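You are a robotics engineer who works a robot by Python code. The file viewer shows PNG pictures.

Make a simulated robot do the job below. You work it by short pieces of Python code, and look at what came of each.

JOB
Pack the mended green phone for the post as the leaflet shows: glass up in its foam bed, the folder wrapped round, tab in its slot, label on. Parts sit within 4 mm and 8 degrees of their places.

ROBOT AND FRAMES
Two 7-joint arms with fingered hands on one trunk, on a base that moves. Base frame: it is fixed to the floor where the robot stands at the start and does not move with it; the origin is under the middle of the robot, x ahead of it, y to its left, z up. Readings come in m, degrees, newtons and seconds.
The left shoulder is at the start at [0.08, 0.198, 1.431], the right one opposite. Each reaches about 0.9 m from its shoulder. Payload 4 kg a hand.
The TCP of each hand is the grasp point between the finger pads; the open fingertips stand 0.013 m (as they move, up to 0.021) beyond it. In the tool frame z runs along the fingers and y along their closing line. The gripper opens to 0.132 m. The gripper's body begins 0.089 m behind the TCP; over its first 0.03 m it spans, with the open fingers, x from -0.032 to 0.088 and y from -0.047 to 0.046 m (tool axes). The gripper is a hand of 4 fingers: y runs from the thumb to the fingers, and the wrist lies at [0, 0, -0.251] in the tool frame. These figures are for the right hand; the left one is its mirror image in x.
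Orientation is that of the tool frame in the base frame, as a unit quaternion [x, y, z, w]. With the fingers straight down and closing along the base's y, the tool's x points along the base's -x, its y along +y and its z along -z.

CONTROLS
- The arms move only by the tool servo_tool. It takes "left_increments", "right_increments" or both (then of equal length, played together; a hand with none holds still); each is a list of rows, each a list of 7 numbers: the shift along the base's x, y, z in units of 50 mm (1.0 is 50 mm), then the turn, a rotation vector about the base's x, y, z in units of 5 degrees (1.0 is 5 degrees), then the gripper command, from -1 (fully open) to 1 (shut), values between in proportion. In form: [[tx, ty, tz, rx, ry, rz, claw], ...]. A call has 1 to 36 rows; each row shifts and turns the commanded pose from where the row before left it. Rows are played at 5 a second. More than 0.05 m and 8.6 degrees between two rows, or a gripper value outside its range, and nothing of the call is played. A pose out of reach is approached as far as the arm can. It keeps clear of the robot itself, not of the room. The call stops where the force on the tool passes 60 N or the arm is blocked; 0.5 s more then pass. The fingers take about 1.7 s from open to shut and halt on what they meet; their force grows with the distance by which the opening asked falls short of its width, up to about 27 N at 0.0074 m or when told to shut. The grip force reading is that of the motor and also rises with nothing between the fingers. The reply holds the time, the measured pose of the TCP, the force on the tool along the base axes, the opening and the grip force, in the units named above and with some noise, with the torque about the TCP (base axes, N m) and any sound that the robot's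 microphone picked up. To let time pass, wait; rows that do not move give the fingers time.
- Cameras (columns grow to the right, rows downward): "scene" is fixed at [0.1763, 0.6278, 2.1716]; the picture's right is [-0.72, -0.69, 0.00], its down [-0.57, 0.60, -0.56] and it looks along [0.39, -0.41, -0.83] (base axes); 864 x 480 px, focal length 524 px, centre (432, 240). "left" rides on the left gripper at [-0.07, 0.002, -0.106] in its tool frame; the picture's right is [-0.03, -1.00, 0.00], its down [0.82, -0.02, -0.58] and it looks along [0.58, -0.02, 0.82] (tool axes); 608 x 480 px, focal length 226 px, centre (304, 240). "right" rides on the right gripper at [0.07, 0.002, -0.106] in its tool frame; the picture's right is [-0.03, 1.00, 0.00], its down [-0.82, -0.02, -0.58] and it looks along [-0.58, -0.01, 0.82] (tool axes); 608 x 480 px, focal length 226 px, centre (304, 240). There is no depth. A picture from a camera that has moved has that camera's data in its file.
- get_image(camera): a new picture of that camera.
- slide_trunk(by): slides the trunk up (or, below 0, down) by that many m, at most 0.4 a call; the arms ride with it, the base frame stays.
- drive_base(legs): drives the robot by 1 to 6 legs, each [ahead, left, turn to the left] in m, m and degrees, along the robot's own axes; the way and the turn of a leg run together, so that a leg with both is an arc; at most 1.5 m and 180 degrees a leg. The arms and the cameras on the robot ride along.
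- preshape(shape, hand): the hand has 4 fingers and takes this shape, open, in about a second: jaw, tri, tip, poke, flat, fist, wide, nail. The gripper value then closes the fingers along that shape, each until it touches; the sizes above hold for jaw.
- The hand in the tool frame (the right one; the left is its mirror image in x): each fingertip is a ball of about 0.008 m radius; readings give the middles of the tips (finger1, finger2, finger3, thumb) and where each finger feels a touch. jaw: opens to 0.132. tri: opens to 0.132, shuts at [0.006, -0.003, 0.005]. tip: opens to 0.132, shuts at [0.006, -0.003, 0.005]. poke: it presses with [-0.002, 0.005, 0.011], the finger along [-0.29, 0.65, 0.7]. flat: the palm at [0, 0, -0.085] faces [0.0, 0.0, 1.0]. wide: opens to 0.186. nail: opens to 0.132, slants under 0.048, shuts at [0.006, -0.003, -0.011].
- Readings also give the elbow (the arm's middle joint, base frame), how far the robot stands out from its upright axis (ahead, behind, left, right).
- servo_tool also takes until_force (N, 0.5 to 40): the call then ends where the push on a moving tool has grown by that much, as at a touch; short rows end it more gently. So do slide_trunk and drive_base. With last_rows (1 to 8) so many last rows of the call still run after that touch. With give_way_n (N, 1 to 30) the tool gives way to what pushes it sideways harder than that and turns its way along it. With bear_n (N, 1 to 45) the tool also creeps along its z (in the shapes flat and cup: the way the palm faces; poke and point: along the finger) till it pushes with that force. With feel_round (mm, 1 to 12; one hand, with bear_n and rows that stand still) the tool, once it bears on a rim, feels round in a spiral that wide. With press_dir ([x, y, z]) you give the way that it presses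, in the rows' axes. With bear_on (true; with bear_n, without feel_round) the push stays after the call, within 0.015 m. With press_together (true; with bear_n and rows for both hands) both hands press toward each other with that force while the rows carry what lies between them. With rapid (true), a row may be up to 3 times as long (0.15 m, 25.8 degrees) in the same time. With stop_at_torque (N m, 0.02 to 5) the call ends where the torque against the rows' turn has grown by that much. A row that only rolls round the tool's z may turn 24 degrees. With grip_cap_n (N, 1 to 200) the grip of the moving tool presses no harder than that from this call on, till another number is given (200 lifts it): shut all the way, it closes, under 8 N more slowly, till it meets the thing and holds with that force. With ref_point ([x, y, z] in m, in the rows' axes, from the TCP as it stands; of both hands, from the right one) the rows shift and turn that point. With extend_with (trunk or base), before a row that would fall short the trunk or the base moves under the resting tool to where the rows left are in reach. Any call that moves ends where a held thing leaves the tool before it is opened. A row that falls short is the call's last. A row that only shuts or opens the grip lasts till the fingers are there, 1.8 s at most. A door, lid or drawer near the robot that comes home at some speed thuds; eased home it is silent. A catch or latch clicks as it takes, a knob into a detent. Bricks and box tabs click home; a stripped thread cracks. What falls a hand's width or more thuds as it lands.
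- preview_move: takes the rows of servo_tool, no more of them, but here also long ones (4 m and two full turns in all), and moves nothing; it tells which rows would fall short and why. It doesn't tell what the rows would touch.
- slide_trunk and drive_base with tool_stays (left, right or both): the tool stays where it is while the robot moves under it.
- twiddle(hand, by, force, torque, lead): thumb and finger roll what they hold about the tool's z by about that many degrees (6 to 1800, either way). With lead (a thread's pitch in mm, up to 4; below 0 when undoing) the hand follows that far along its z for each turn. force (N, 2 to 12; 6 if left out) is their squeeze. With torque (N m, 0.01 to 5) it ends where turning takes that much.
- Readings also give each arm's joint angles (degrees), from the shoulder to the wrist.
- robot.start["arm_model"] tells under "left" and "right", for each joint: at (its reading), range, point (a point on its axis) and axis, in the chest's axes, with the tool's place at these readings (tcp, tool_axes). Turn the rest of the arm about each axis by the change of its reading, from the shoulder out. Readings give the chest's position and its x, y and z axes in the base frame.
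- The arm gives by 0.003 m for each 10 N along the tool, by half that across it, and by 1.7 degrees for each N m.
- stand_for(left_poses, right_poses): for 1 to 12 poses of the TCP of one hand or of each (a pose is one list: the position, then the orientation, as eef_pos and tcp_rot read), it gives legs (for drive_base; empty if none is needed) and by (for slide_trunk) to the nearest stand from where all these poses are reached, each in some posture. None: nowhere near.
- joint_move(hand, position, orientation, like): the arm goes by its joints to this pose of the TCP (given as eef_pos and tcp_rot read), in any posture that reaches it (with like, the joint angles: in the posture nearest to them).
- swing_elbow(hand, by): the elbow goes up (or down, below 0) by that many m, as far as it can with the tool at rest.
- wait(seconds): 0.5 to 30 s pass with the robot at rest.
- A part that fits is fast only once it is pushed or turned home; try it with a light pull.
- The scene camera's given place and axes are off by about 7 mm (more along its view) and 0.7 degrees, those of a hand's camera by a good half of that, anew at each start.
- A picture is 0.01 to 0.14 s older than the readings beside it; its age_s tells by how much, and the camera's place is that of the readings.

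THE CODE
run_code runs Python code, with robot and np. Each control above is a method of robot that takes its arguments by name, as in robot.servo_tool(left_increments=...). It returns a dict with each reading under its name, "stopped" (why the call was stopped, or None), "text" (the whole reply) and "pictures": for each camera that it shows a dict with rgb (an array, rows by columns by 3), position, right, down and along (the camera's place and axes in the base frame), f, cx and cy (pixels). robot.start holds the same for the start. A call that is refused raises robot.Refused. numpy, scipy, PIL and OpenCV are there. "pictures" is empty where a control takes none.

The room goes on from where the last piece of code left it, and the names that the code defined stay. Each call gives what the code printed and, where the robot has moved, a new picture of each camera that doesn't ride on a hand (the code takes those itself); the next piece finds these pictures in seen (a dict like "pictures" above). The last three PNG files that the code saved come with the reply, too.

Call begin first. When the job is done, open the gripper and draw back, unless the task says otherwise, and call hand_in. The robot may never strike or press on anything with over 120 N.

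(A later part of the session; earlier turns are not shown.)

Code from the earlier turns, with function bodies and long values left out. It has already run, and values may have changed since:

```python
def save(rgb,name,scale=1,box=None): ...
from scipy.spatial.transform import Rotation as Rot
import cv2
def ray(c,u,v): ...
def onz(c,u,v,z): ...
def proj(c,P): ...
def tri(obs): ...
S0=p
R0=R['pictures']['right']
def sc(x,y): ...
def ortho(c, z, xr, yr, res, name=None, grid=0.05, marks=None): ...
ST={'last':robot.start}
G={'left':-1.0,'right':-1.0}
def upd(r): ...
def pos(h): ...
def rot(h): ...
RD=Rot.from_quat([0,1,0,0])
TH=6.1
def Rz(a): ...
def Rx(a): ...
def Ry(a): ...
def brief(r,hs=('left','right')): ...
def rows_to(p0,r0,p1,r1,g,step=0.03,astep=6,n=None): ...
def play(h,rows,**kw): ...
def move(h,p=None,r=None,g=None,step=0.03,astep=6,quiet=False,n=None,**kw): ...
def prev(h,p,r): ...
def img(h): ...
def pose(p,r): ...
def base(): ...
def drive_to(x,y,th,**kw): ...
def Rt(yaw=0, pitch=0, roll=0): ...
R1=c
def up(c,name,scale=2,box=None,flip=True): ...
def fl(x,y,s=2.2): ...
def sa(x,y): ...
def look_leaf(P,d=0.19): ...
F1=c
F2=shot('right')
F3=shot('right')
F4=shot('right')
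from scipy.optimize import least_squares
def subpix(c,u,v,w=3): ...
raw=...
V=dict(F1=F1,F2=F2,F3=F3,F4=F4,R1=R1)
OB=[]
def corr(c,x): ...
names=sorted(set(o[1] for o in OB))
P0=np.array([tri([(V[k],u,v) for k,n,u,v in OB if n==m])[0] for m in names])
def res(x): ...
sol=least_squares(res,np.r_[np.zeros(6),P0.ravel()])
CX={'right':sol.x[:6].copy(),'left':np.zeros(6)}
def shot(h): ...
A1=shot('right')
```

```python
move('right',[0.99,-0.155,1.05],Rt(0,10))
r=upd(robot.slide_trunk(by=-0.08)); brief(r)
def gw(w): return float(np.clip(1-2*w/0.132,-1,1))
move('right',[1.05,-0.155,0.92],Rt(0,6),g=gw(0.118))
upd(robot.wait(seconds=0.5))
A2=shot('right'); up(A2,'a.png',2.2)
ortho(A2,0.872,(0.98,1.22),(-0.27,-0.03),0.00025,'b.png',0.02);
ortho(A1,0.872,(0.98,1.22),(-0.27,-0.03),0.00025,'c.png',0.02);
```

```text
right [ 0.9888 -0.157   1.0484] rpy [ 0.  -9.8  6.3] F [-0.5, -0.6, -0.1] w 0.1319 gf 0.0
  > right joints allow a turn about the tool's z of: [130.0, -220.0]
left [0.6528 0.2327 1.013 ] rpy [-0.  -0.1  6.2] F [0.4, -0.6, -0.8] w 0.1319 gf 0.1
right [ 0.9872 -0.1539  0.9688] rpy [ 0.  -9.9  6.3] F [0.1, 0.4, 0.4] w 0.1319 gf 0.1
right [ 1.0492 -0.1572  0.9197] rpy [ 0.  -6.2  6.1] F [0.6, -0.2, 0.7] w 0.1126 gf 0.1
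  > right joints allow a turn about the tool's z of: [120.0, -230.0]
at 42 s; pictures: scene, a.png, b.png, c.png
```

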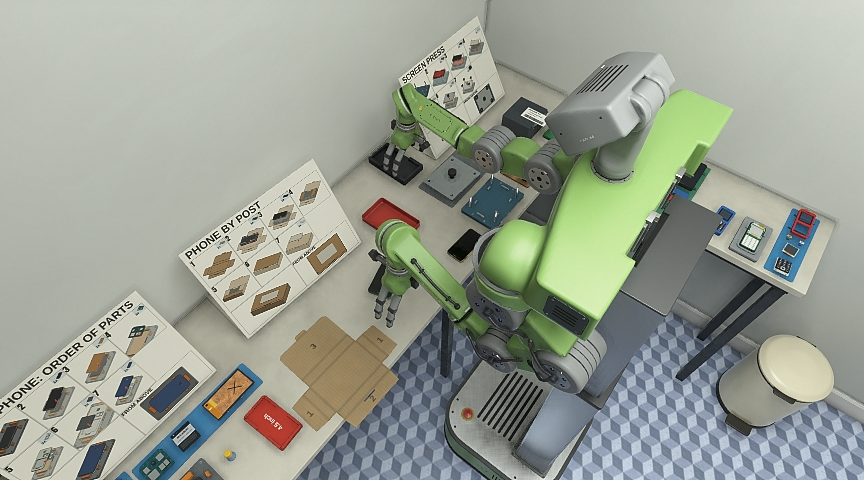

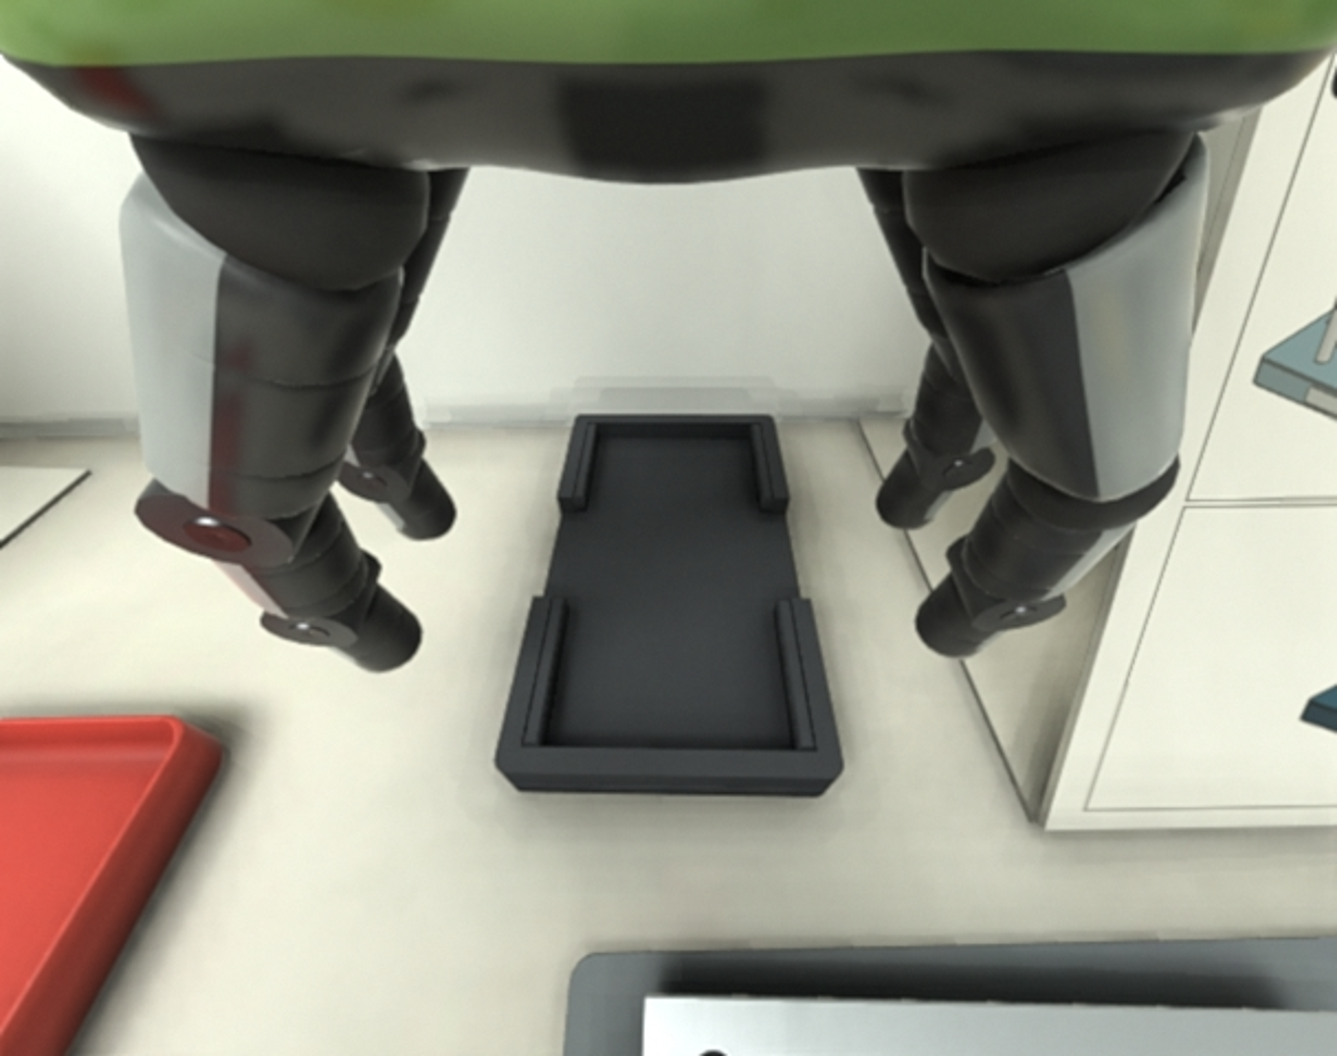

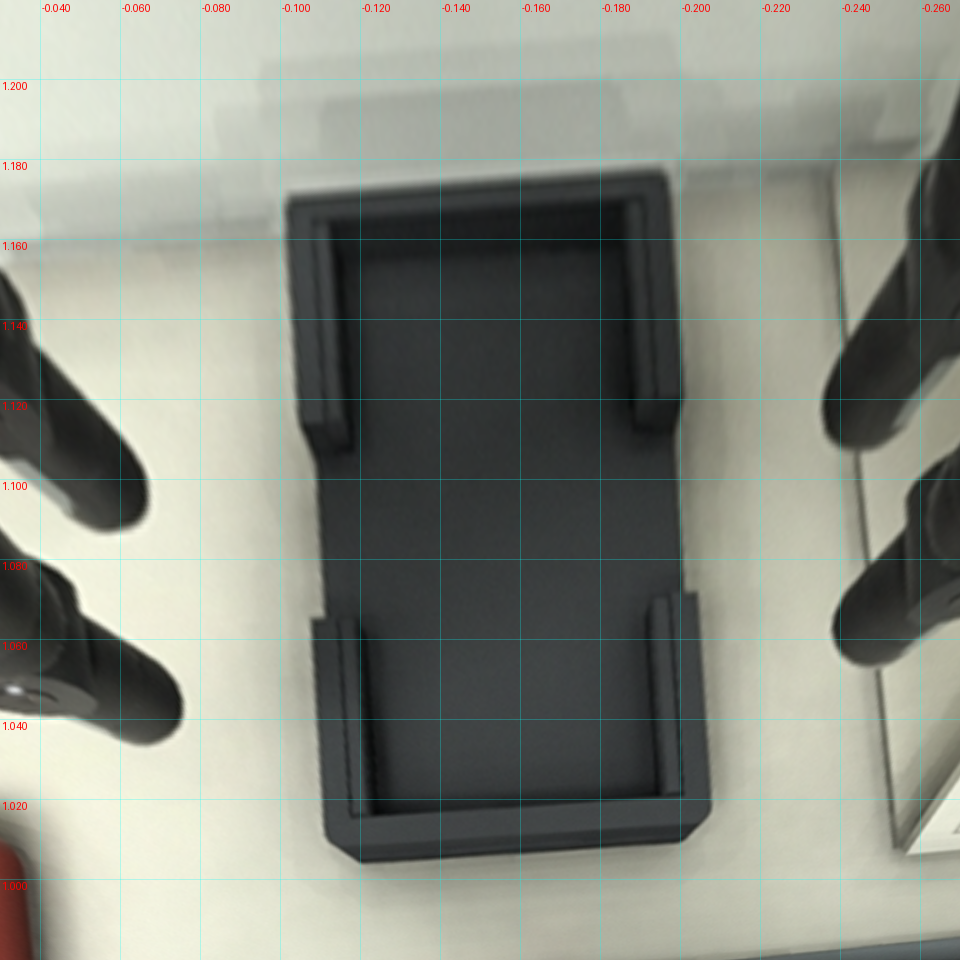

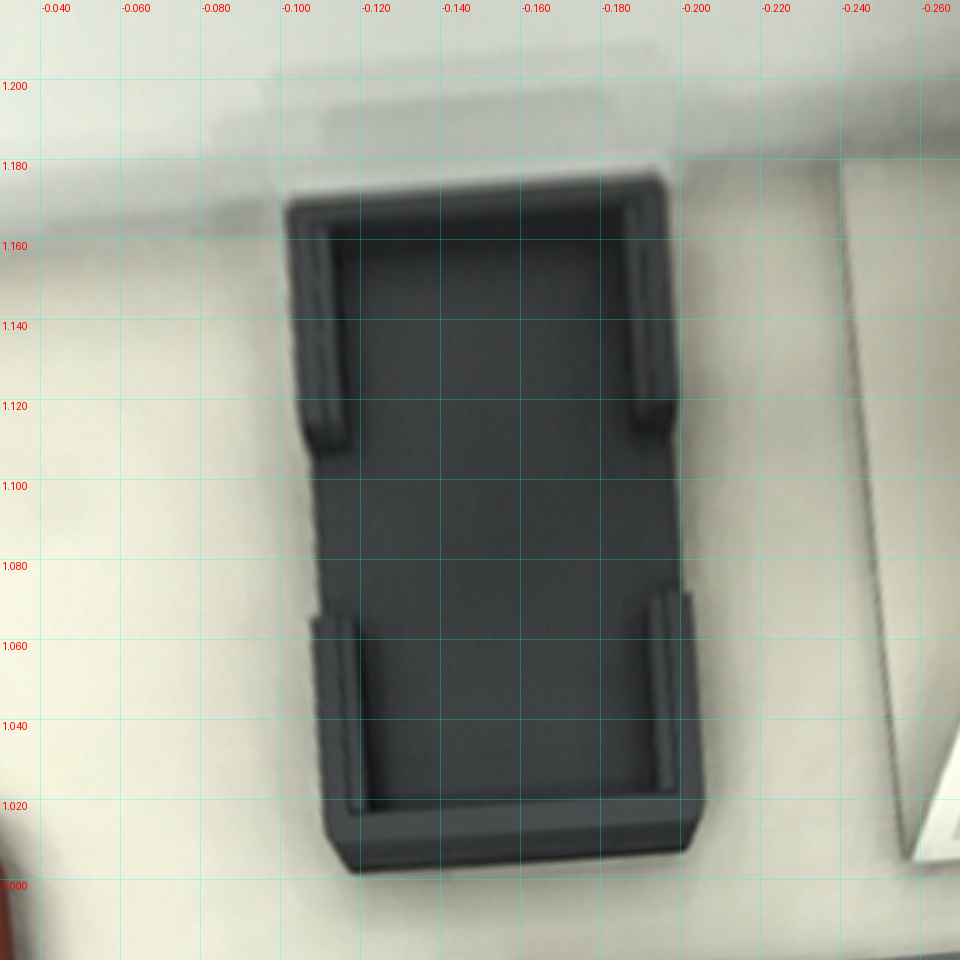

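```python
def fine(h,p,r,tol=0.0007,it=3):
    for i in range(it):
        e=np.linalg.norm(np.array(p)-pos(h)); a=np.degrees((r*rot(h).inv()).magnitude())
        if e<tol and a<0.3: break
        x=play(h,rows_to(pos(h),rot(h),p,r,G[h],0.01,3)+[[0]*6+[G[h]]])
        if x['stopped']: break
    brief(ST['last'],(h,))
fy=3.8
gp=np.array([1.094,-0.154,0])+Rz(fy).apply([-0.054,0,0])
rg=Rz(fy-TH)*Rt(0,4)
move('right',[gp[0],gp[1],0.895],rg,step=0.01)
fine('right',[gp[0],gp[1],0.895],rg)
move('right',[gp[0],gp[1],0.868],rg,step=0.007,until_force=5)
c=shot('right'); up(c,'a.png',1.5)
```

```text
right [ 1.0414 -0.1554  0.8971] rpy [-0.1 -4.1  3.7] F [0.4, -0.2, 0.2] w 0.1169 gf 0.2
  > right joints allow a turn about the tool's z of: [110.0, -230.0]
right [ 1.0416 -0.1552  0.8939] rpy [-0.1 -3.8  3.8] F [-0.6, -0.2, 0.2] w 0.1169 gf 0.0
  > right joints allow a turn about the tool's z of: [110.0, -230.0]
right [ 1.0403 -0.1606  0.8698] rpy [ 0.2 -4.1  3.7] F [-0.4, -0.2, 0.9] w 0.1169 gf 0.1
  > right joints allow a turn about the tool's z of: [110.0, -230.0]
at 47 s; pictures: scene, a.png
```

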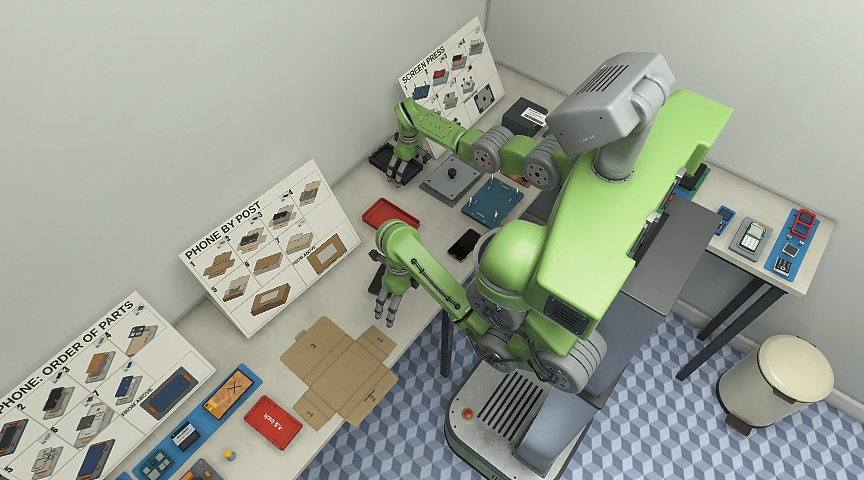

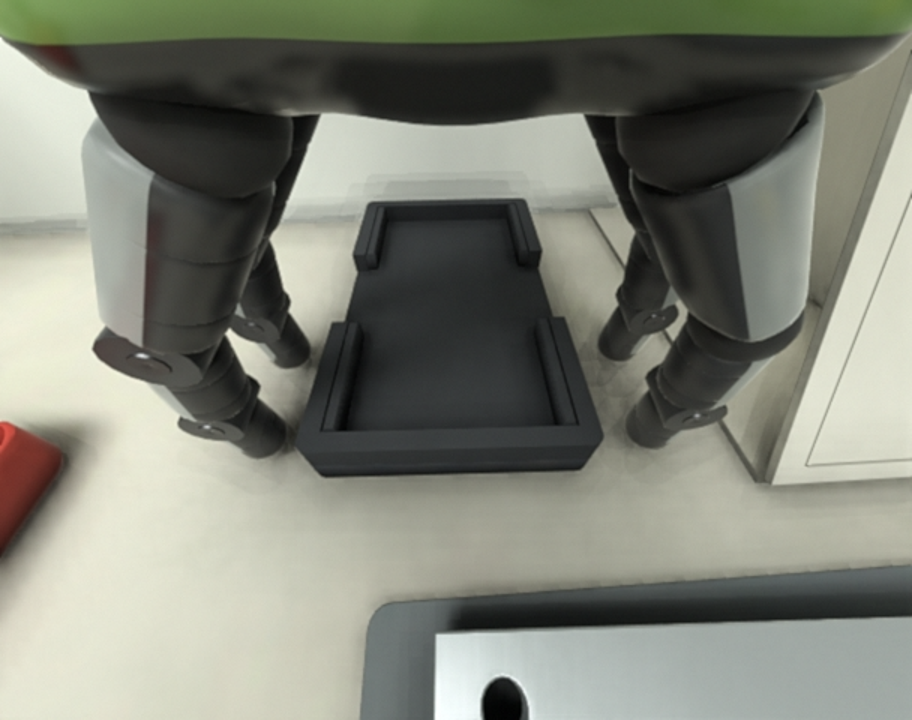

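```python
move('right',[gp[0]+0.003,gp[1]+0.0005,0.8675],rg,step=0.003)
def grip(h,g,n=1,**kw):
    G[h]=g
    r=play(h,[[0]*6+[g]]*n,**kw); brief(r,(h,)); return r
r=grip('right',1,6,grip_cap_n=8)
print({k:v for k,v in r.items() if 'touch' in k or 'tips' in k and 'right' in k})
move('right',pos('right')+[-0.003,0,0.03],step=0.008)
A3=shot('right'); up(A3,'a.png',2.2)
```

```text
right [ 1.0445 -0.1554  0.8683] rpy [-0.3 -4.3  3.8] F [0.7, -0.2, -0.4] w 0.1169 gf 0.0
  > right joints allow a turn about the tool's z of: [110.0, -230.0]
right [ 1.0444 -0.1555  0.8682] rpy [-0.3 -4.3  3.8] F [-0.6, 0.2, 0.3] w 0.0904 gf 8.0
  > right joints allow a turn about the tool's z of: [110.0, -230.0]
{'right_fingertips': [[0.0179, 0.0524, 0.0051], [-0.0174, 0.0529, 0.005], [-0.0181, -0.0547, 0.0039], [0.0176, -0.0551, 0.0055]], 'right_touch': [[0.0172, 0.0465, 0.0042], [-0.0176, 0.0467, 0.0056], [-0.0174, -0.049, 0.0052], [0.0183, -0.0507, 0.005]]}
right [ 1.0399 -0.1577  0.8976] rpy [-0.3 -4.3  3.8] F [-0.4, -0.1, -0.8] w 0.0904 gf 7.6
  > right joints allow a turn about the tool's z of: [110.0, -230.0]
at 52 s; pictures: scene, a.png
```

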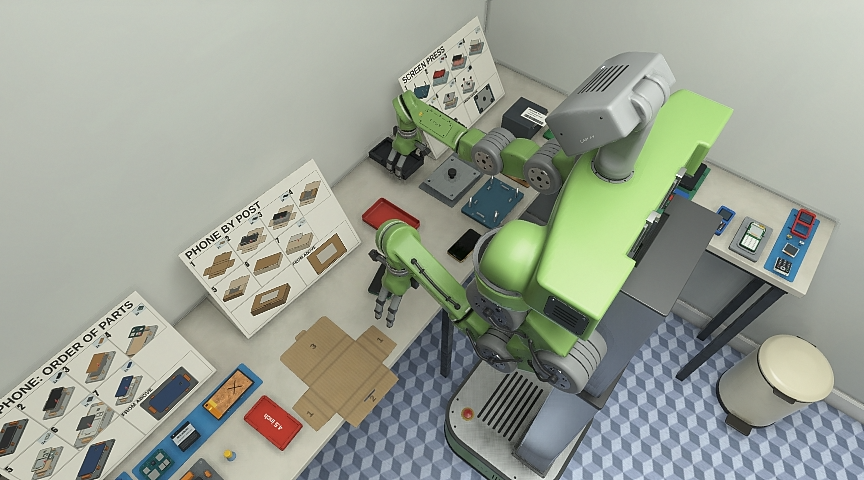

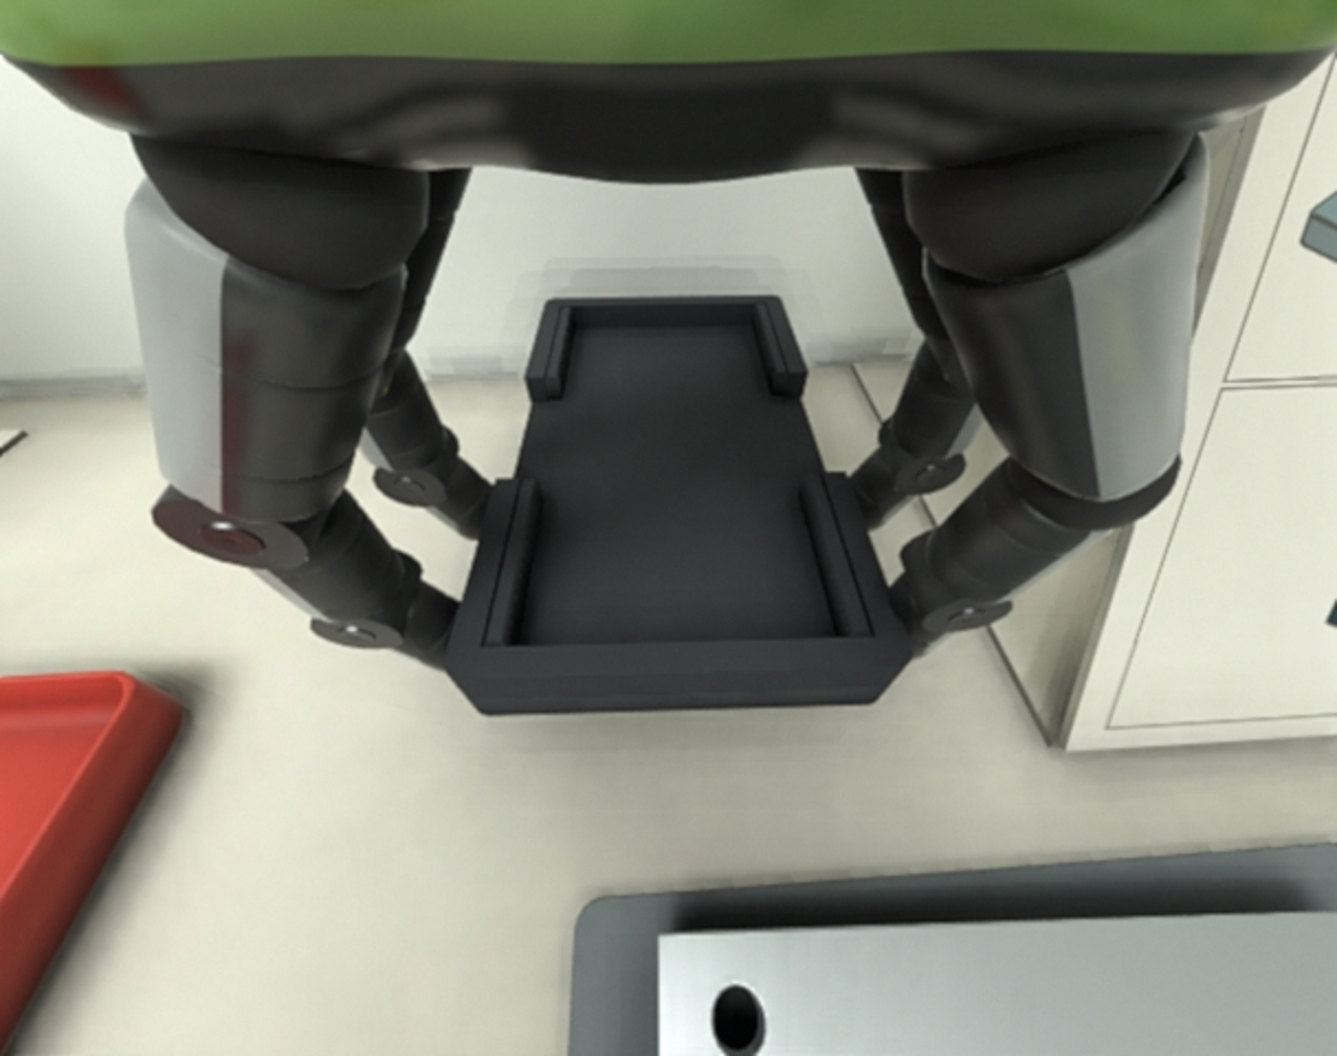

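```python
move('right',[0.98,-0.15,0.97],step=0.02)
r=upd(robot.slide_trunk(by=0.08))
move('right',[0.80,-0.15,1.04],step=0.03)
drive_to(0.16,0.0,TH)
drive_to(0.16,0.405,4.0)
brief(ST['last'])
TH=3.9
O=np.array([0.665,0.439,0.0])
def W(x,y,z): return O+Rz(TH).apply([x,y,z])
def Fo(p): return Rz(-TH).apply(np.array(p)-O)
move('right',W(0,-0.058,0.96),Rt(90,4-4)*Rot.from_euler('y',0),step=0.02,astep=5)
```

```text
right [ 0.9809 -0.1481  0.9698] rpy [-0.3 -4.6  3.8] F [0.3, 0.1, -0.7] w 0.0904 gf 7.9
  > right joints allow a turn about the tool's z of: [140.0, -220.0]
right [ 0.8016 -0.1498  1.0411] rpy [-0.3 -4.5  3.7] F [0.4, 0.3, 1.1] w 0.0904 gf 8.3
  > right joints allow a turn about the tool's z of: [150.0, -210.0]
base [0.1585, 0.0012, 6.1] None
base [0.1639, 0.4027, 3.8] None
left [0.4937 0.6196 1.0893] rpy [-0.1  0.   3.7] F [-0.5, 0.1, -0.3] w 0.1319 gf 0.1
right [0.6261 0.231  1.0408] rpy [-0.3 -4.4  1.2] F [-0.2, -1.2, -0.8] w 0.0904 gf 8.3
right [0.6687 0.3788 0.9595] rpy [ 0.2  0.2 94. ] F [0.2, -0.7, -0.3] w 0.0904 gf 8.2
  > right joints allow a turn about the tool's z of: [210.0, -150.0]
at 67 s; pictures: scene
```

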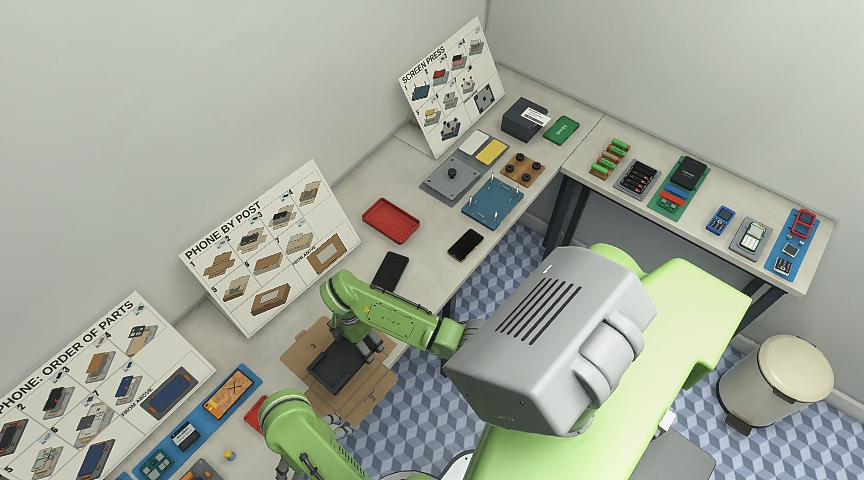

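```python
def orthoF(c,z,xr,yr,res,name=None,grid=0.02,marks=None,rect=None):
    # in the folder's frame: up=+x, left=+y
    c2=dict(c); Ri=Rz(-TH)
    c2['position']=Fo(c['position'])
    for k in('right','down','along'): c2[k]=Ri.apply(np.array(c[k]))
    return ortho(c2,z,xr,yr,res,name,grid,marks)
rp=Rz(TH+90)*Ry(-4.3)*RD
move('right',W(0,-0.0497,0.885),rp,step=0.015)
upd(robot.wait(seconds=0.5)); print(Fo(pos('right')))
B1=shot('right'); up(B1,'a.png',2.0)
dz=pos('right')[2]-0.8682
mk=[(a*0.049,b*0.0835) for a in(1,-1) for b in (1,-1)]
orthoF(B1,0.852,(-0.12,0.12),(-0.16,0.14),0.0003,'b.png',marks=mk)
orthoF(B1,0.873+dz,(-0.12,0.12),(-0.16,0.14),0.0003,'c.png',marks=mk);
```

```text
right [0.6714 0.3901 0.8863] rpy [ 0.  -4.4 93.9] F [-0.9, -0.3, 0.2] w 0.0904 gf 7.8
  > right joints allow a turn about the tool's z of: [190.0, -160.0]
[ 0.0032 -0.0492  0.8864]
at 69 s; pictures: scene, a.png, b.png, c.png
```

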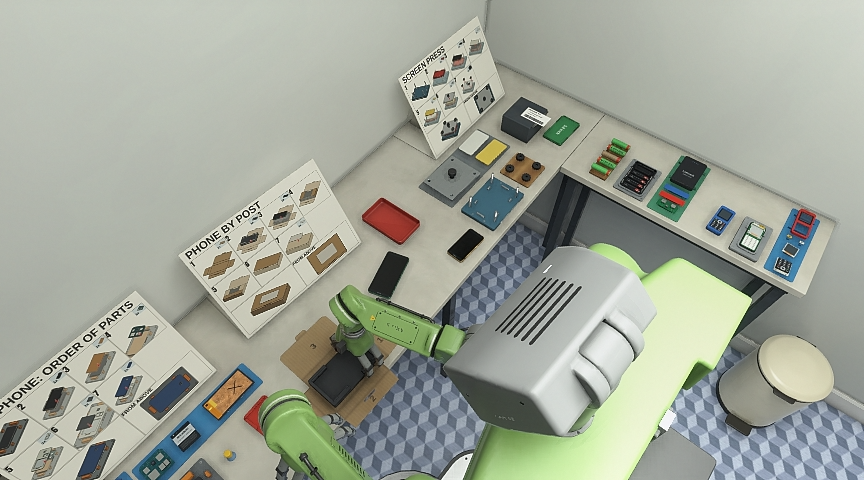

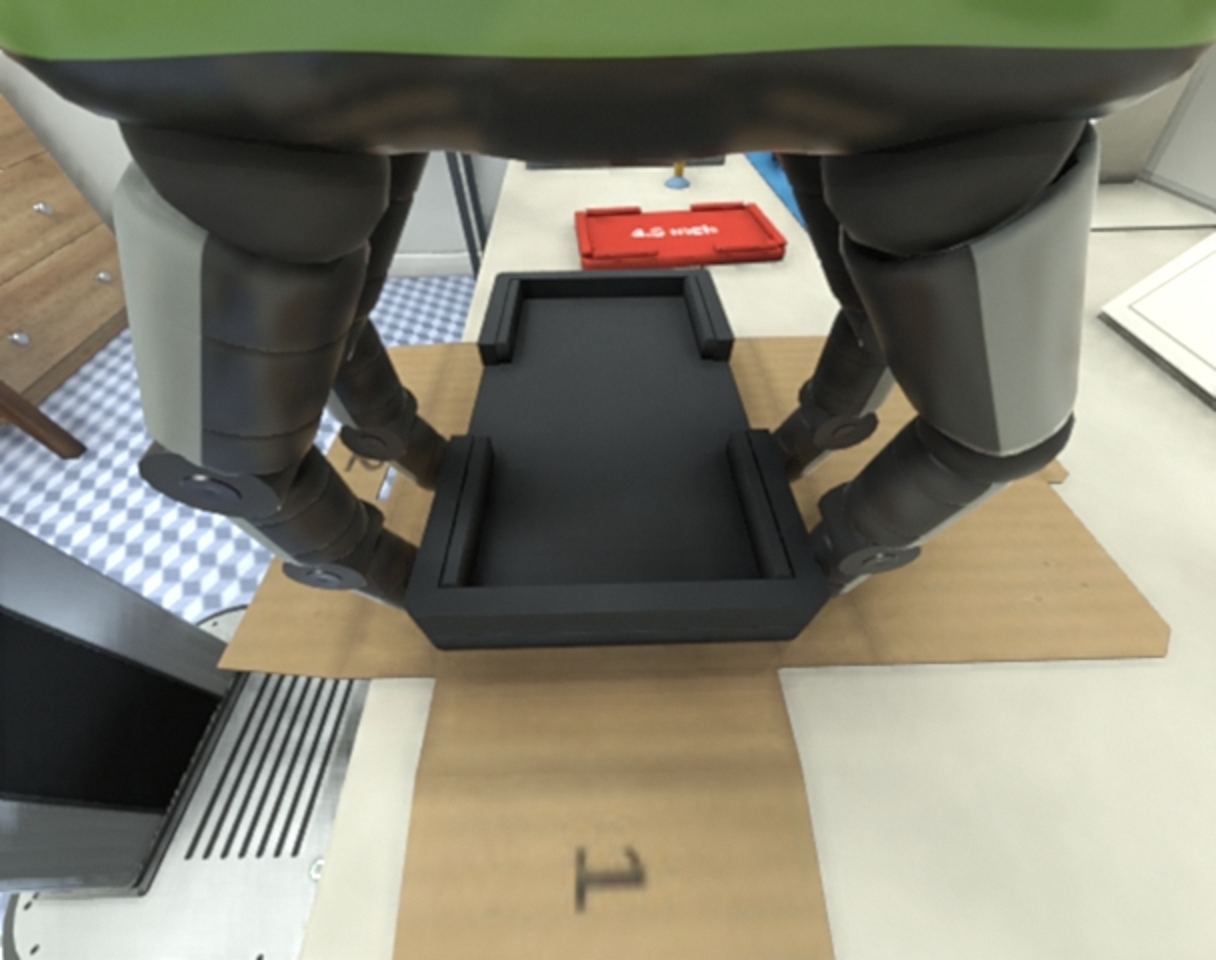

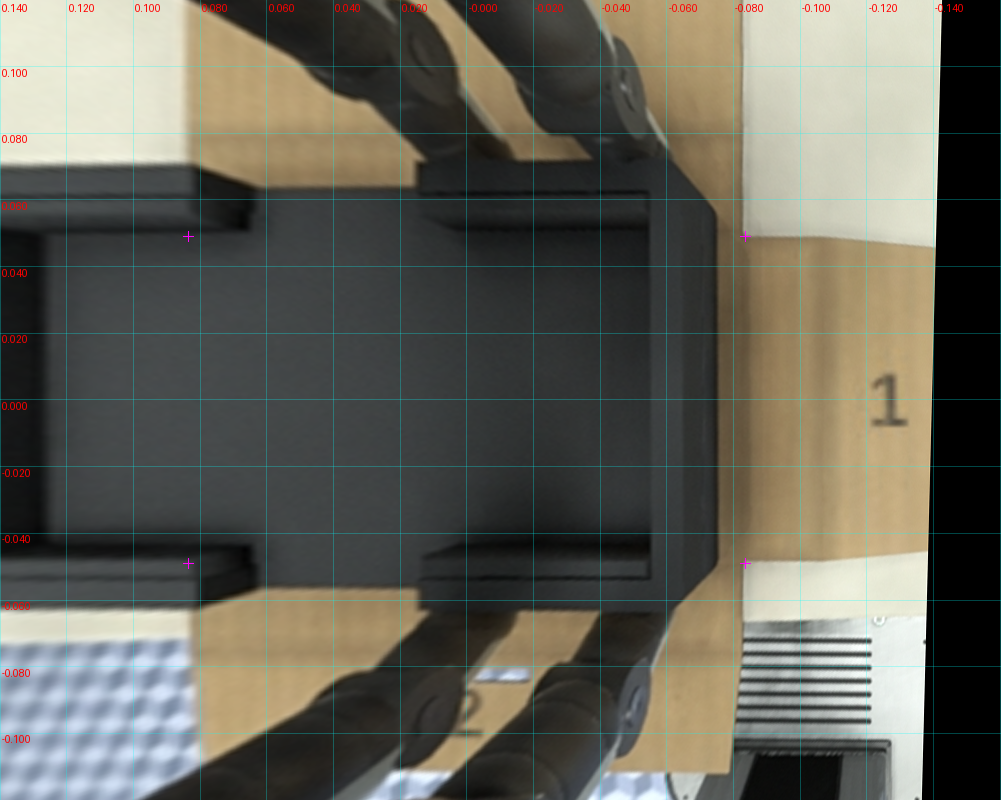

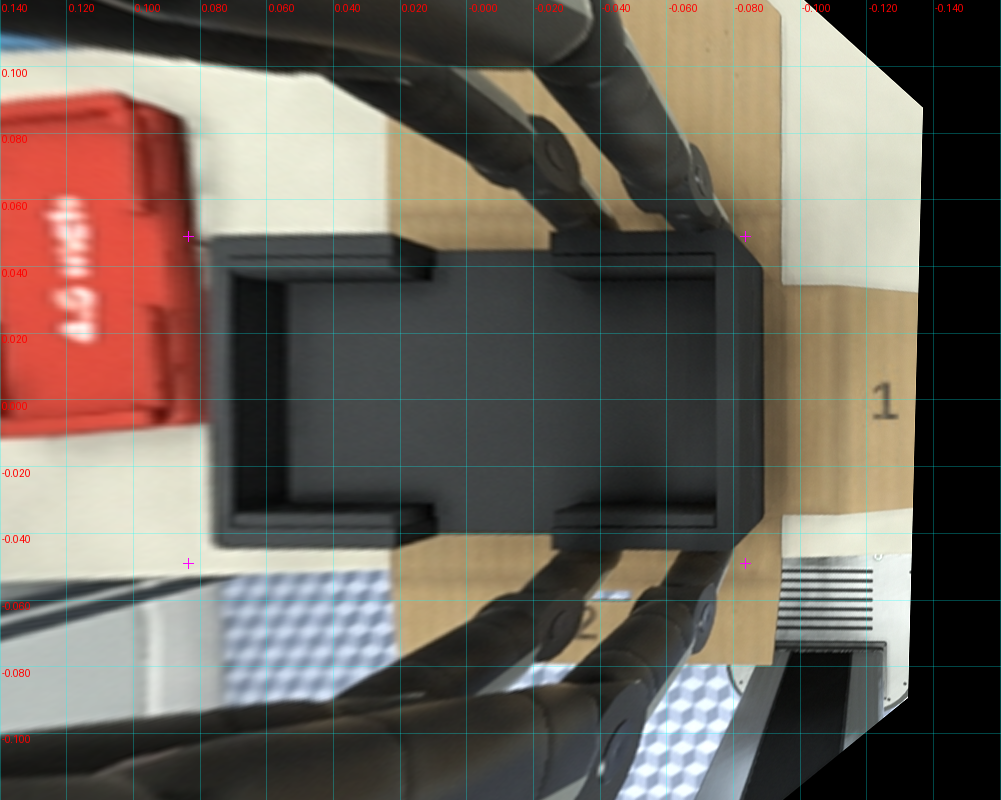

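```python
def rel(h,d,step=0.005,frame=True,**kw):
    d=Rz(TH).apply(d) if frame else np.array(d)
    n=int(max(1,np.ceil(np.linalg.norm(d)/step)))
    r=play(h,[list(d/n/0.05)+[0,0,0,G[h]]]*n,**kw)
    print(h,'Fo',Fo(pos(h)),'F',r[h+'_force'],r['stopped'] or '')
    for l in r['text'].split('\n'):
        if 'sound' in l or 'heard' in l or 'reach' in l: print('  >',l)
    return r
rel('right',[-0.002,0,-0.008]);
rel('right',[0,0,-0.004]);
```

```text
right Fo [-0.0015 -0.0492  0.876 ] F [0.2, 0.6, -0.7] 
right Fo [-0.0011 -0.0502  0.8734] F [-0.7, -0.9, 0.3]
at 70 s; pictures: scene
```

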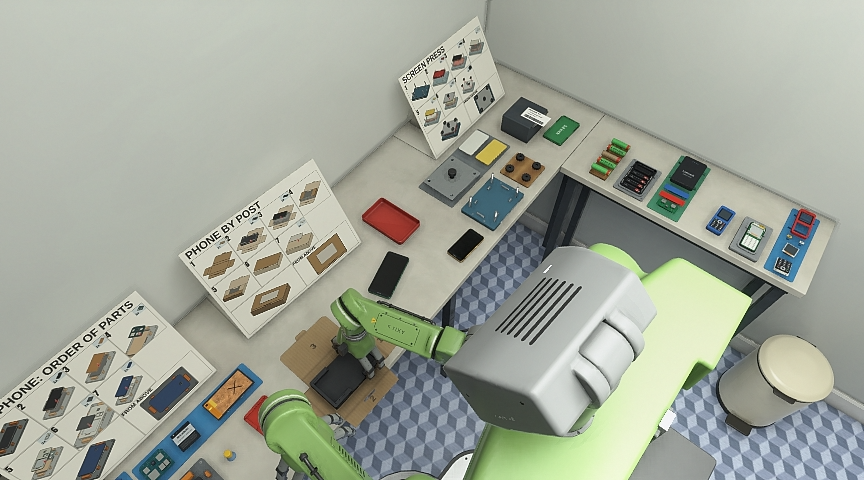

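```python
rel('right',[0.0007,0.0007,0]);
upd(robot.wait(seconds=0.5)); print(Fo(pos('right')))
B2=shot('right')
dz=pos('right')[2]-0.8682
orthoF(B2,0.852,(-0.08,0.08),(-0.13,0.11),0.0002,'b.png',marks=mk)
orthoF(B2,0.872+dz,(-0.08,0.08),(-0.13,0.11),0.0002,'c.png',marks=mk);
```

```text
right Fo [-0.001  -0.0491  0.8733] F [0.4, 0.1, 0.5] 
[-0.0011 -0.0491  0.8733]
at 71 s; pictures: scene, b.png, c.png
```

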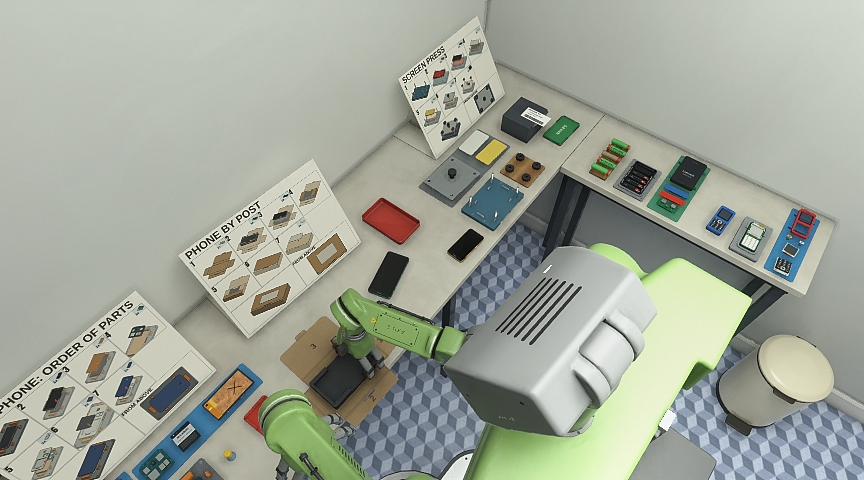

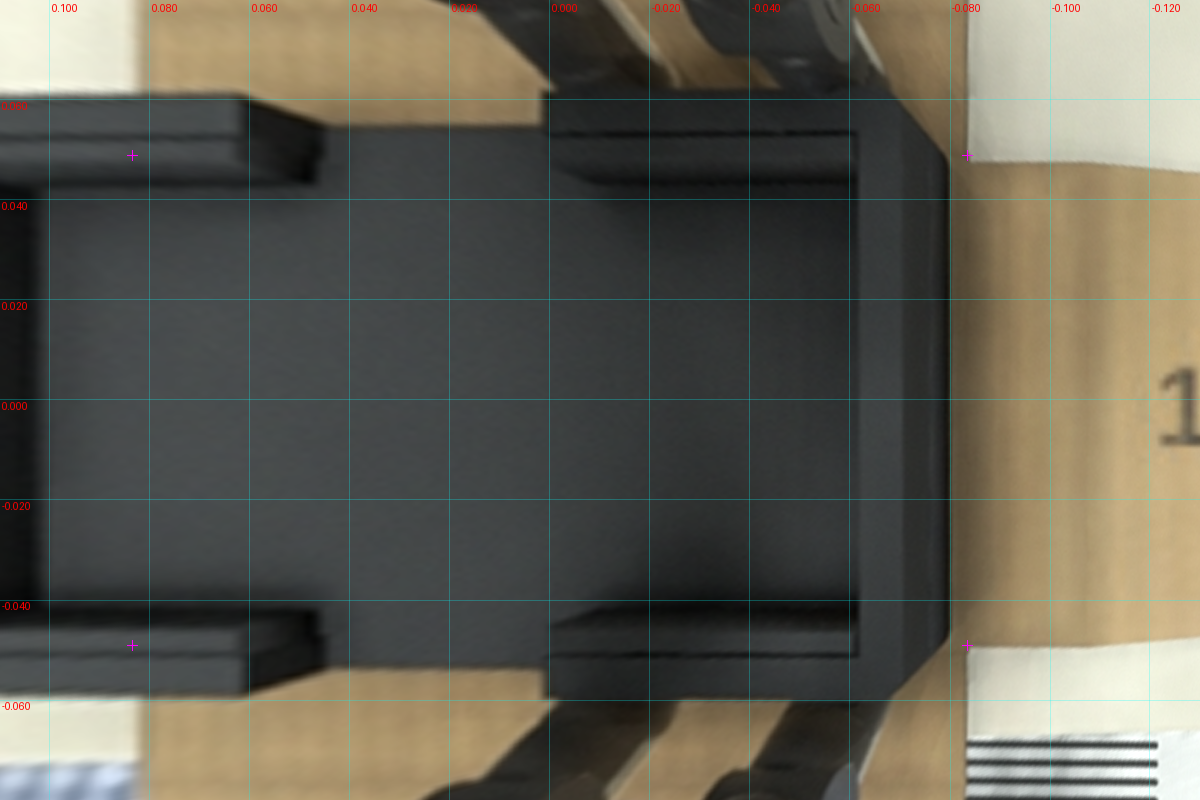

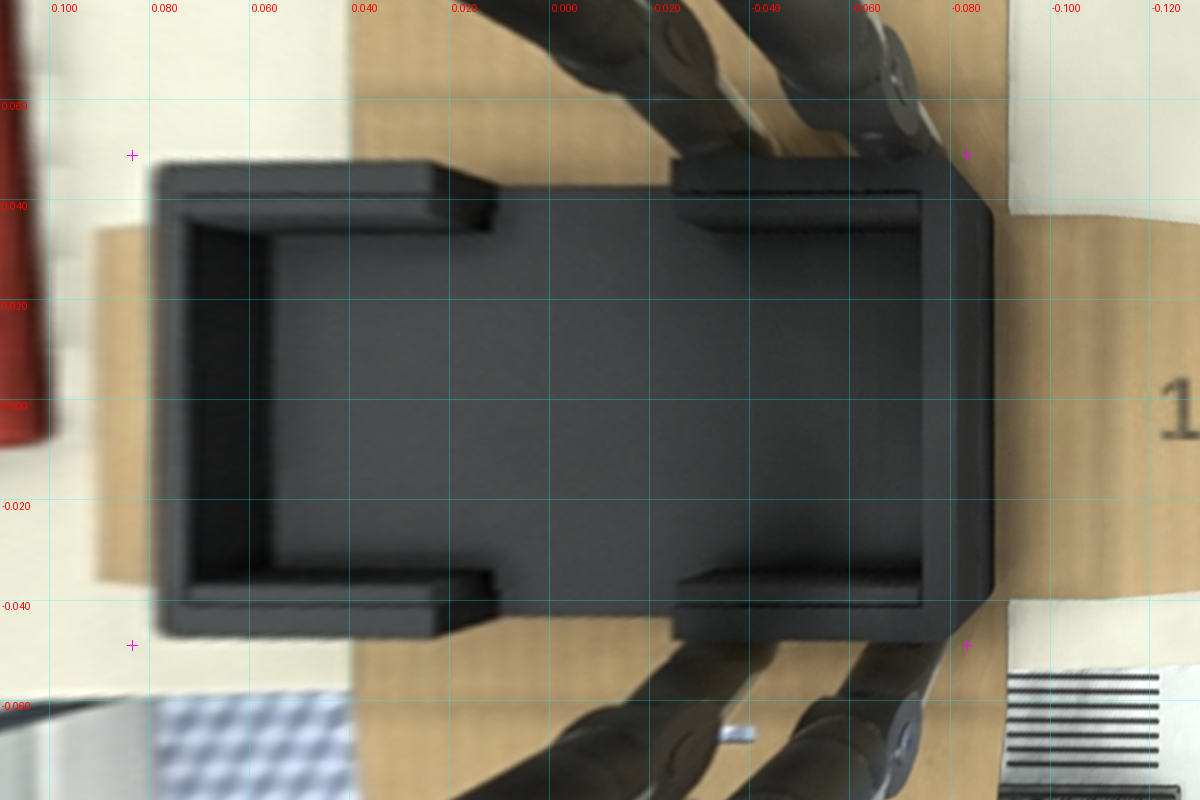

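```python
rel('right',[-0.0003,0,-0.008],step=0.001,until_force=2.5);
r=grip('right',gw(0.118),4)
rel('right',[0,0,0.06],step=0.01);
upd(robot.wait(seconds=0.5))
B3=shot('right')
orthoF(B3,0.852,(-0.08,0.08),(-0.13,0.11),0.0002,'a.png',marks=mk)
orthoF(B3,0.874,(-0.08,0.08),(-0.13,0.11),0.0002,'b.png',marks=mk);
move('right',[0.77,0.14,0.96],Rz(112)*RD)
upd(robot.wait(seconds=0.5))
P1=shot('right'); ortho(P1,0.859,(0.70,0.91),(0.03,0.28),0.00025,'c.png',0.02);
```

```text
right Fo [-0.0011 -0.049   0.869 ] F [-0.1, 0.3, 1.0] stopped in row 7 (right hand): the force on the tool changed by as much as was asked; the commanded pose now lies on the row's line, as far along as the tool got
right [0.6672 0.3901 0.8691] rpy [-0.3 -4.4 94. ] F [0.7, 0.6, 0.6] w 0.1166 gf 0.1
  > right joints allow a turn about the tool's z of: [190.0, -160.0]
right Fo [ 0.0003 -0.0474  0.9298] F [-1.0, 0.0, -0.3] 
right [0.7689 0.139  0.9584] rpy [ -0.1  -0.1 111.9] F [0.2, -0.3, -0.4] w 0.1166 gf 0.0
  > right joints allow a turn about the tool's z of: [250.0, -110.0]
at 81 s; pictures: scene, a.png, b.png, c.png
```

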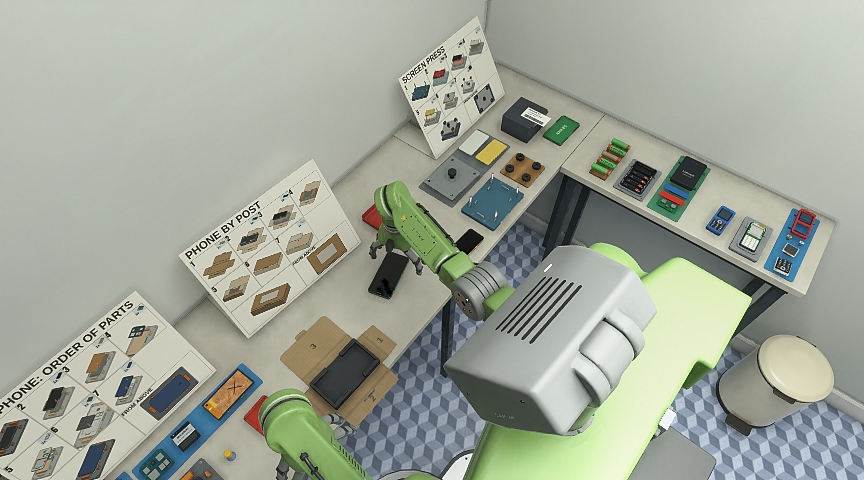

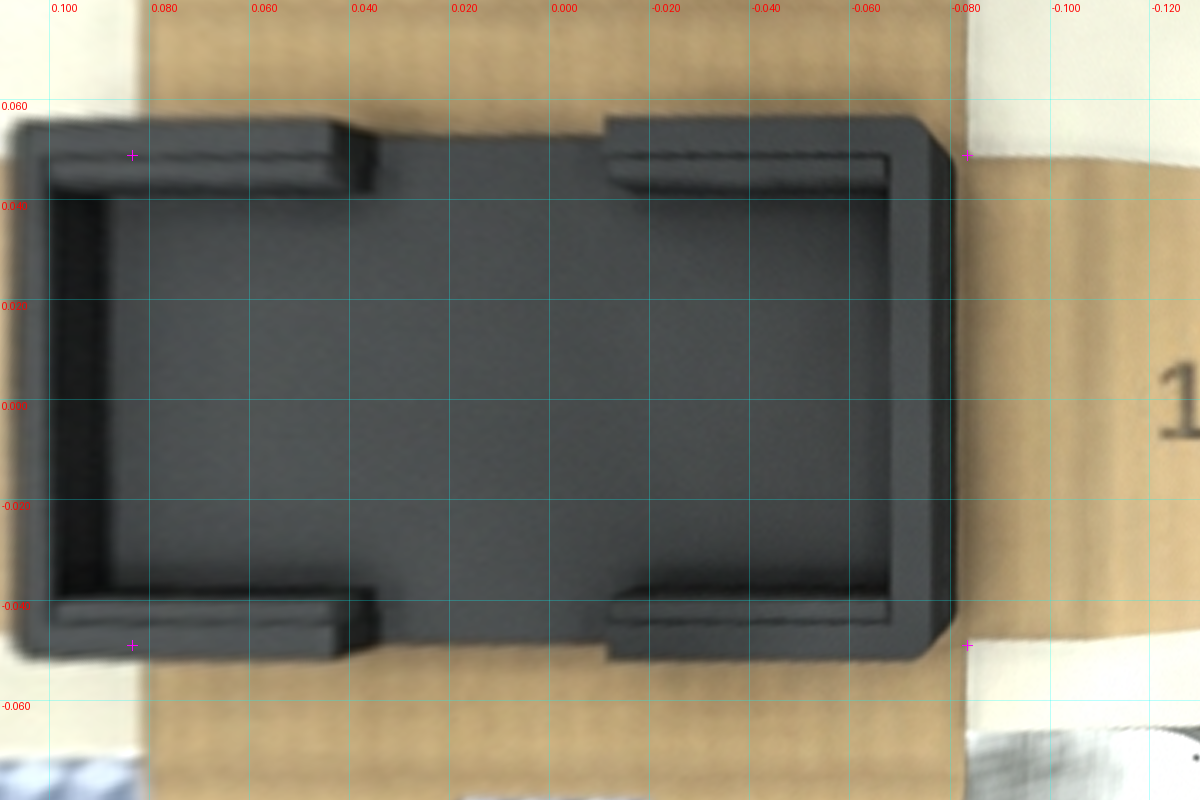

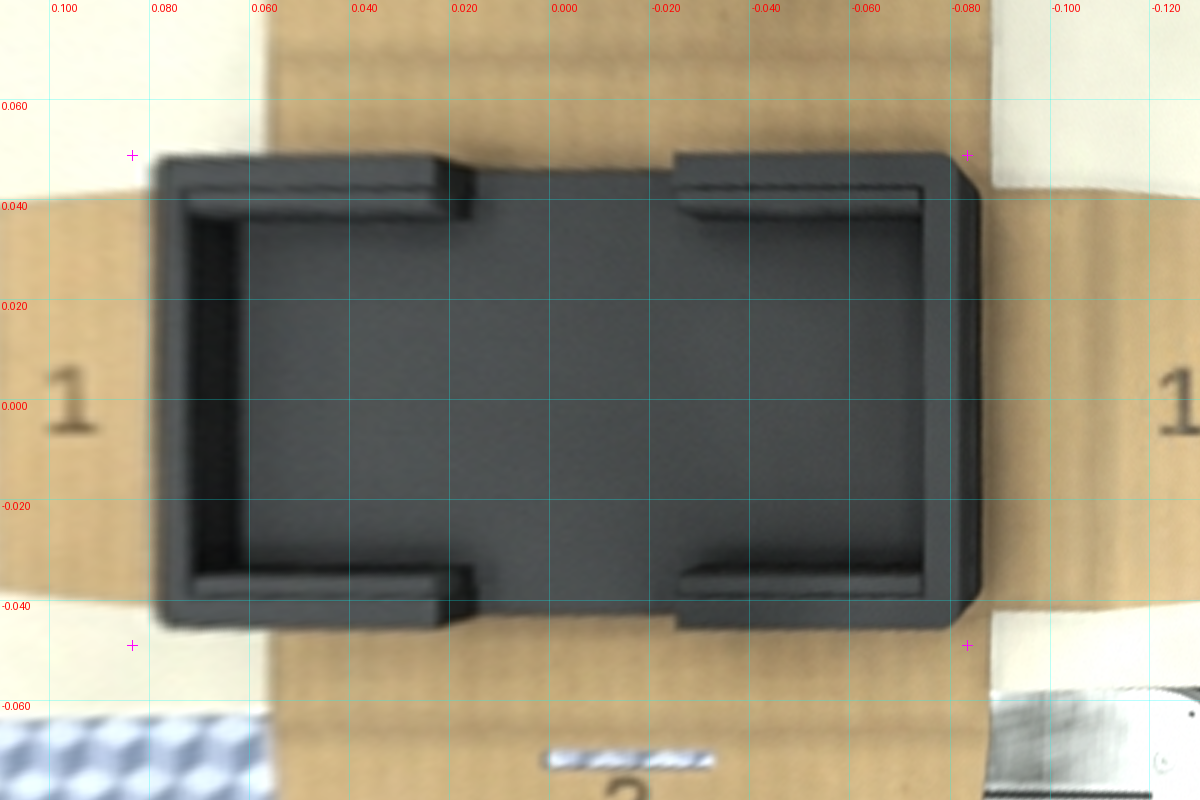

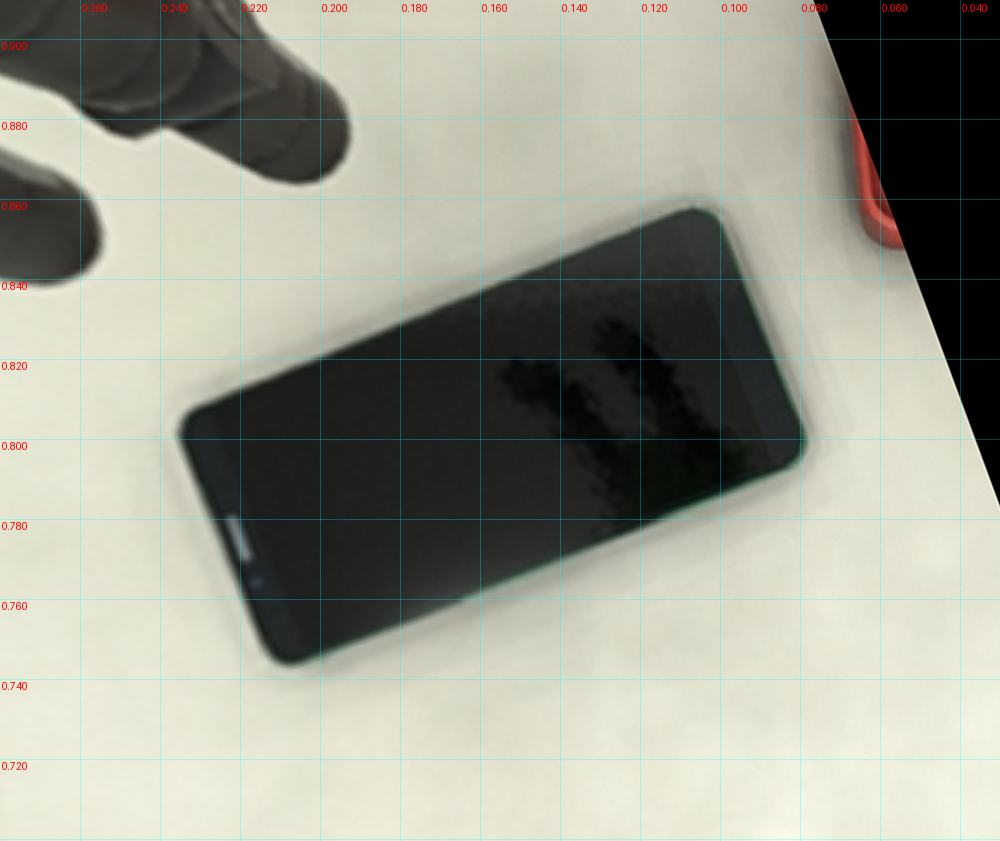

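```python
def rectfit(c,z,xr,yr,thr=110,res=0.00025,F=False,inv=False):
    im=(orthoF if F else ortho)(c,z,xr,yr,res,None,0)
    g=cv2.cvtColor(im,cv2.COLOR_RGB2GRAY)
    m=((g>thr) if inv else (g<thr)).astype(np.uint8)
    n,lab=cv2.connectedComponents(m)
    l=lab[lab.shape[0]//2,lab.shape[1]//2]
    pts=np.argwhere(lab==l).astype(np.float32)
    P=np.c_[xr[1]-pts[:,0]*res,yr[1]-pts[:,1]*res].astype(np.float32)
    (cx,cy),(a,b),t=cv2.minAreaRect(P*1000)
    if a<b: a,b,t=b,a,t+90
    return np.array([cx,cy])/1000,a,b,t%180
print(rectfit(P1,0.859,(0.70,0.90),(0.06,0.25)))
for sh in ['tri','tip','nail']:
    r=upd(robot.preshape(shape=sh,hand='right')); print(sh,r['right_grip_width'],r['right_fingertips'])
    G['right']=gw(0.075 if sh!='nail' else 0.035); r=play('right',[[0]*6+[G['right']]]*3); print(r['right_grip_width'],r['right_fingertips'])
    c=shot('right'); up(c,sh+'.png',1.6)
```

```text
(array([0.8009, 0.1568]), 146.2486572265625, 70.59313201904297, 112.05113792419434)
tri 0.1309 [[0.0176, 0.0744, 0.0043], [-0.0188, 0.0747, 0.0048], [-0.0175, -0.0738, 0.0054], [0.0172, -0.0736, 0.0052]]
0.075 [[0.0179, 0.0451, 0.0045], [-0.0178, 0.045, 0.0045], [-0.0181, -0.0455, 0.0049], [0.0177, -0.0467, 0.0065]]
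tip 0.1263 [[0.0181, 0.0724, 0.0051], [-0.0185, 0.0745, 0.0057], [-0.0182, -0.0734, 0.0064], [0.0179, -0.072, 0.0068]]
0.0757 [[0.019, 0.0449, 0.0051], [-0.0185, 0.0457, 0.0046], [-0.0181, -0.0449, 0.0058], [0.0186, -0.0463, 0.0063]]
nail 0.1266 [[0.0183, 0.0724, 0.0053], [-0.0181, 0.0727, 0.0051], [-0.0182, -0.0728, 0.0059], [0.018, -0.072, 0.0057]]
0.0348 [[0.0182, 0.0254, -0.0108], [-0.0181, 0.0248, -0.0108], [-0.0175, -0.0253, -0.0115], [0.0179, -0.0251, -0.0111]]
at 91 s; pictures: scene, tri.png, tip.png, nail.png
```

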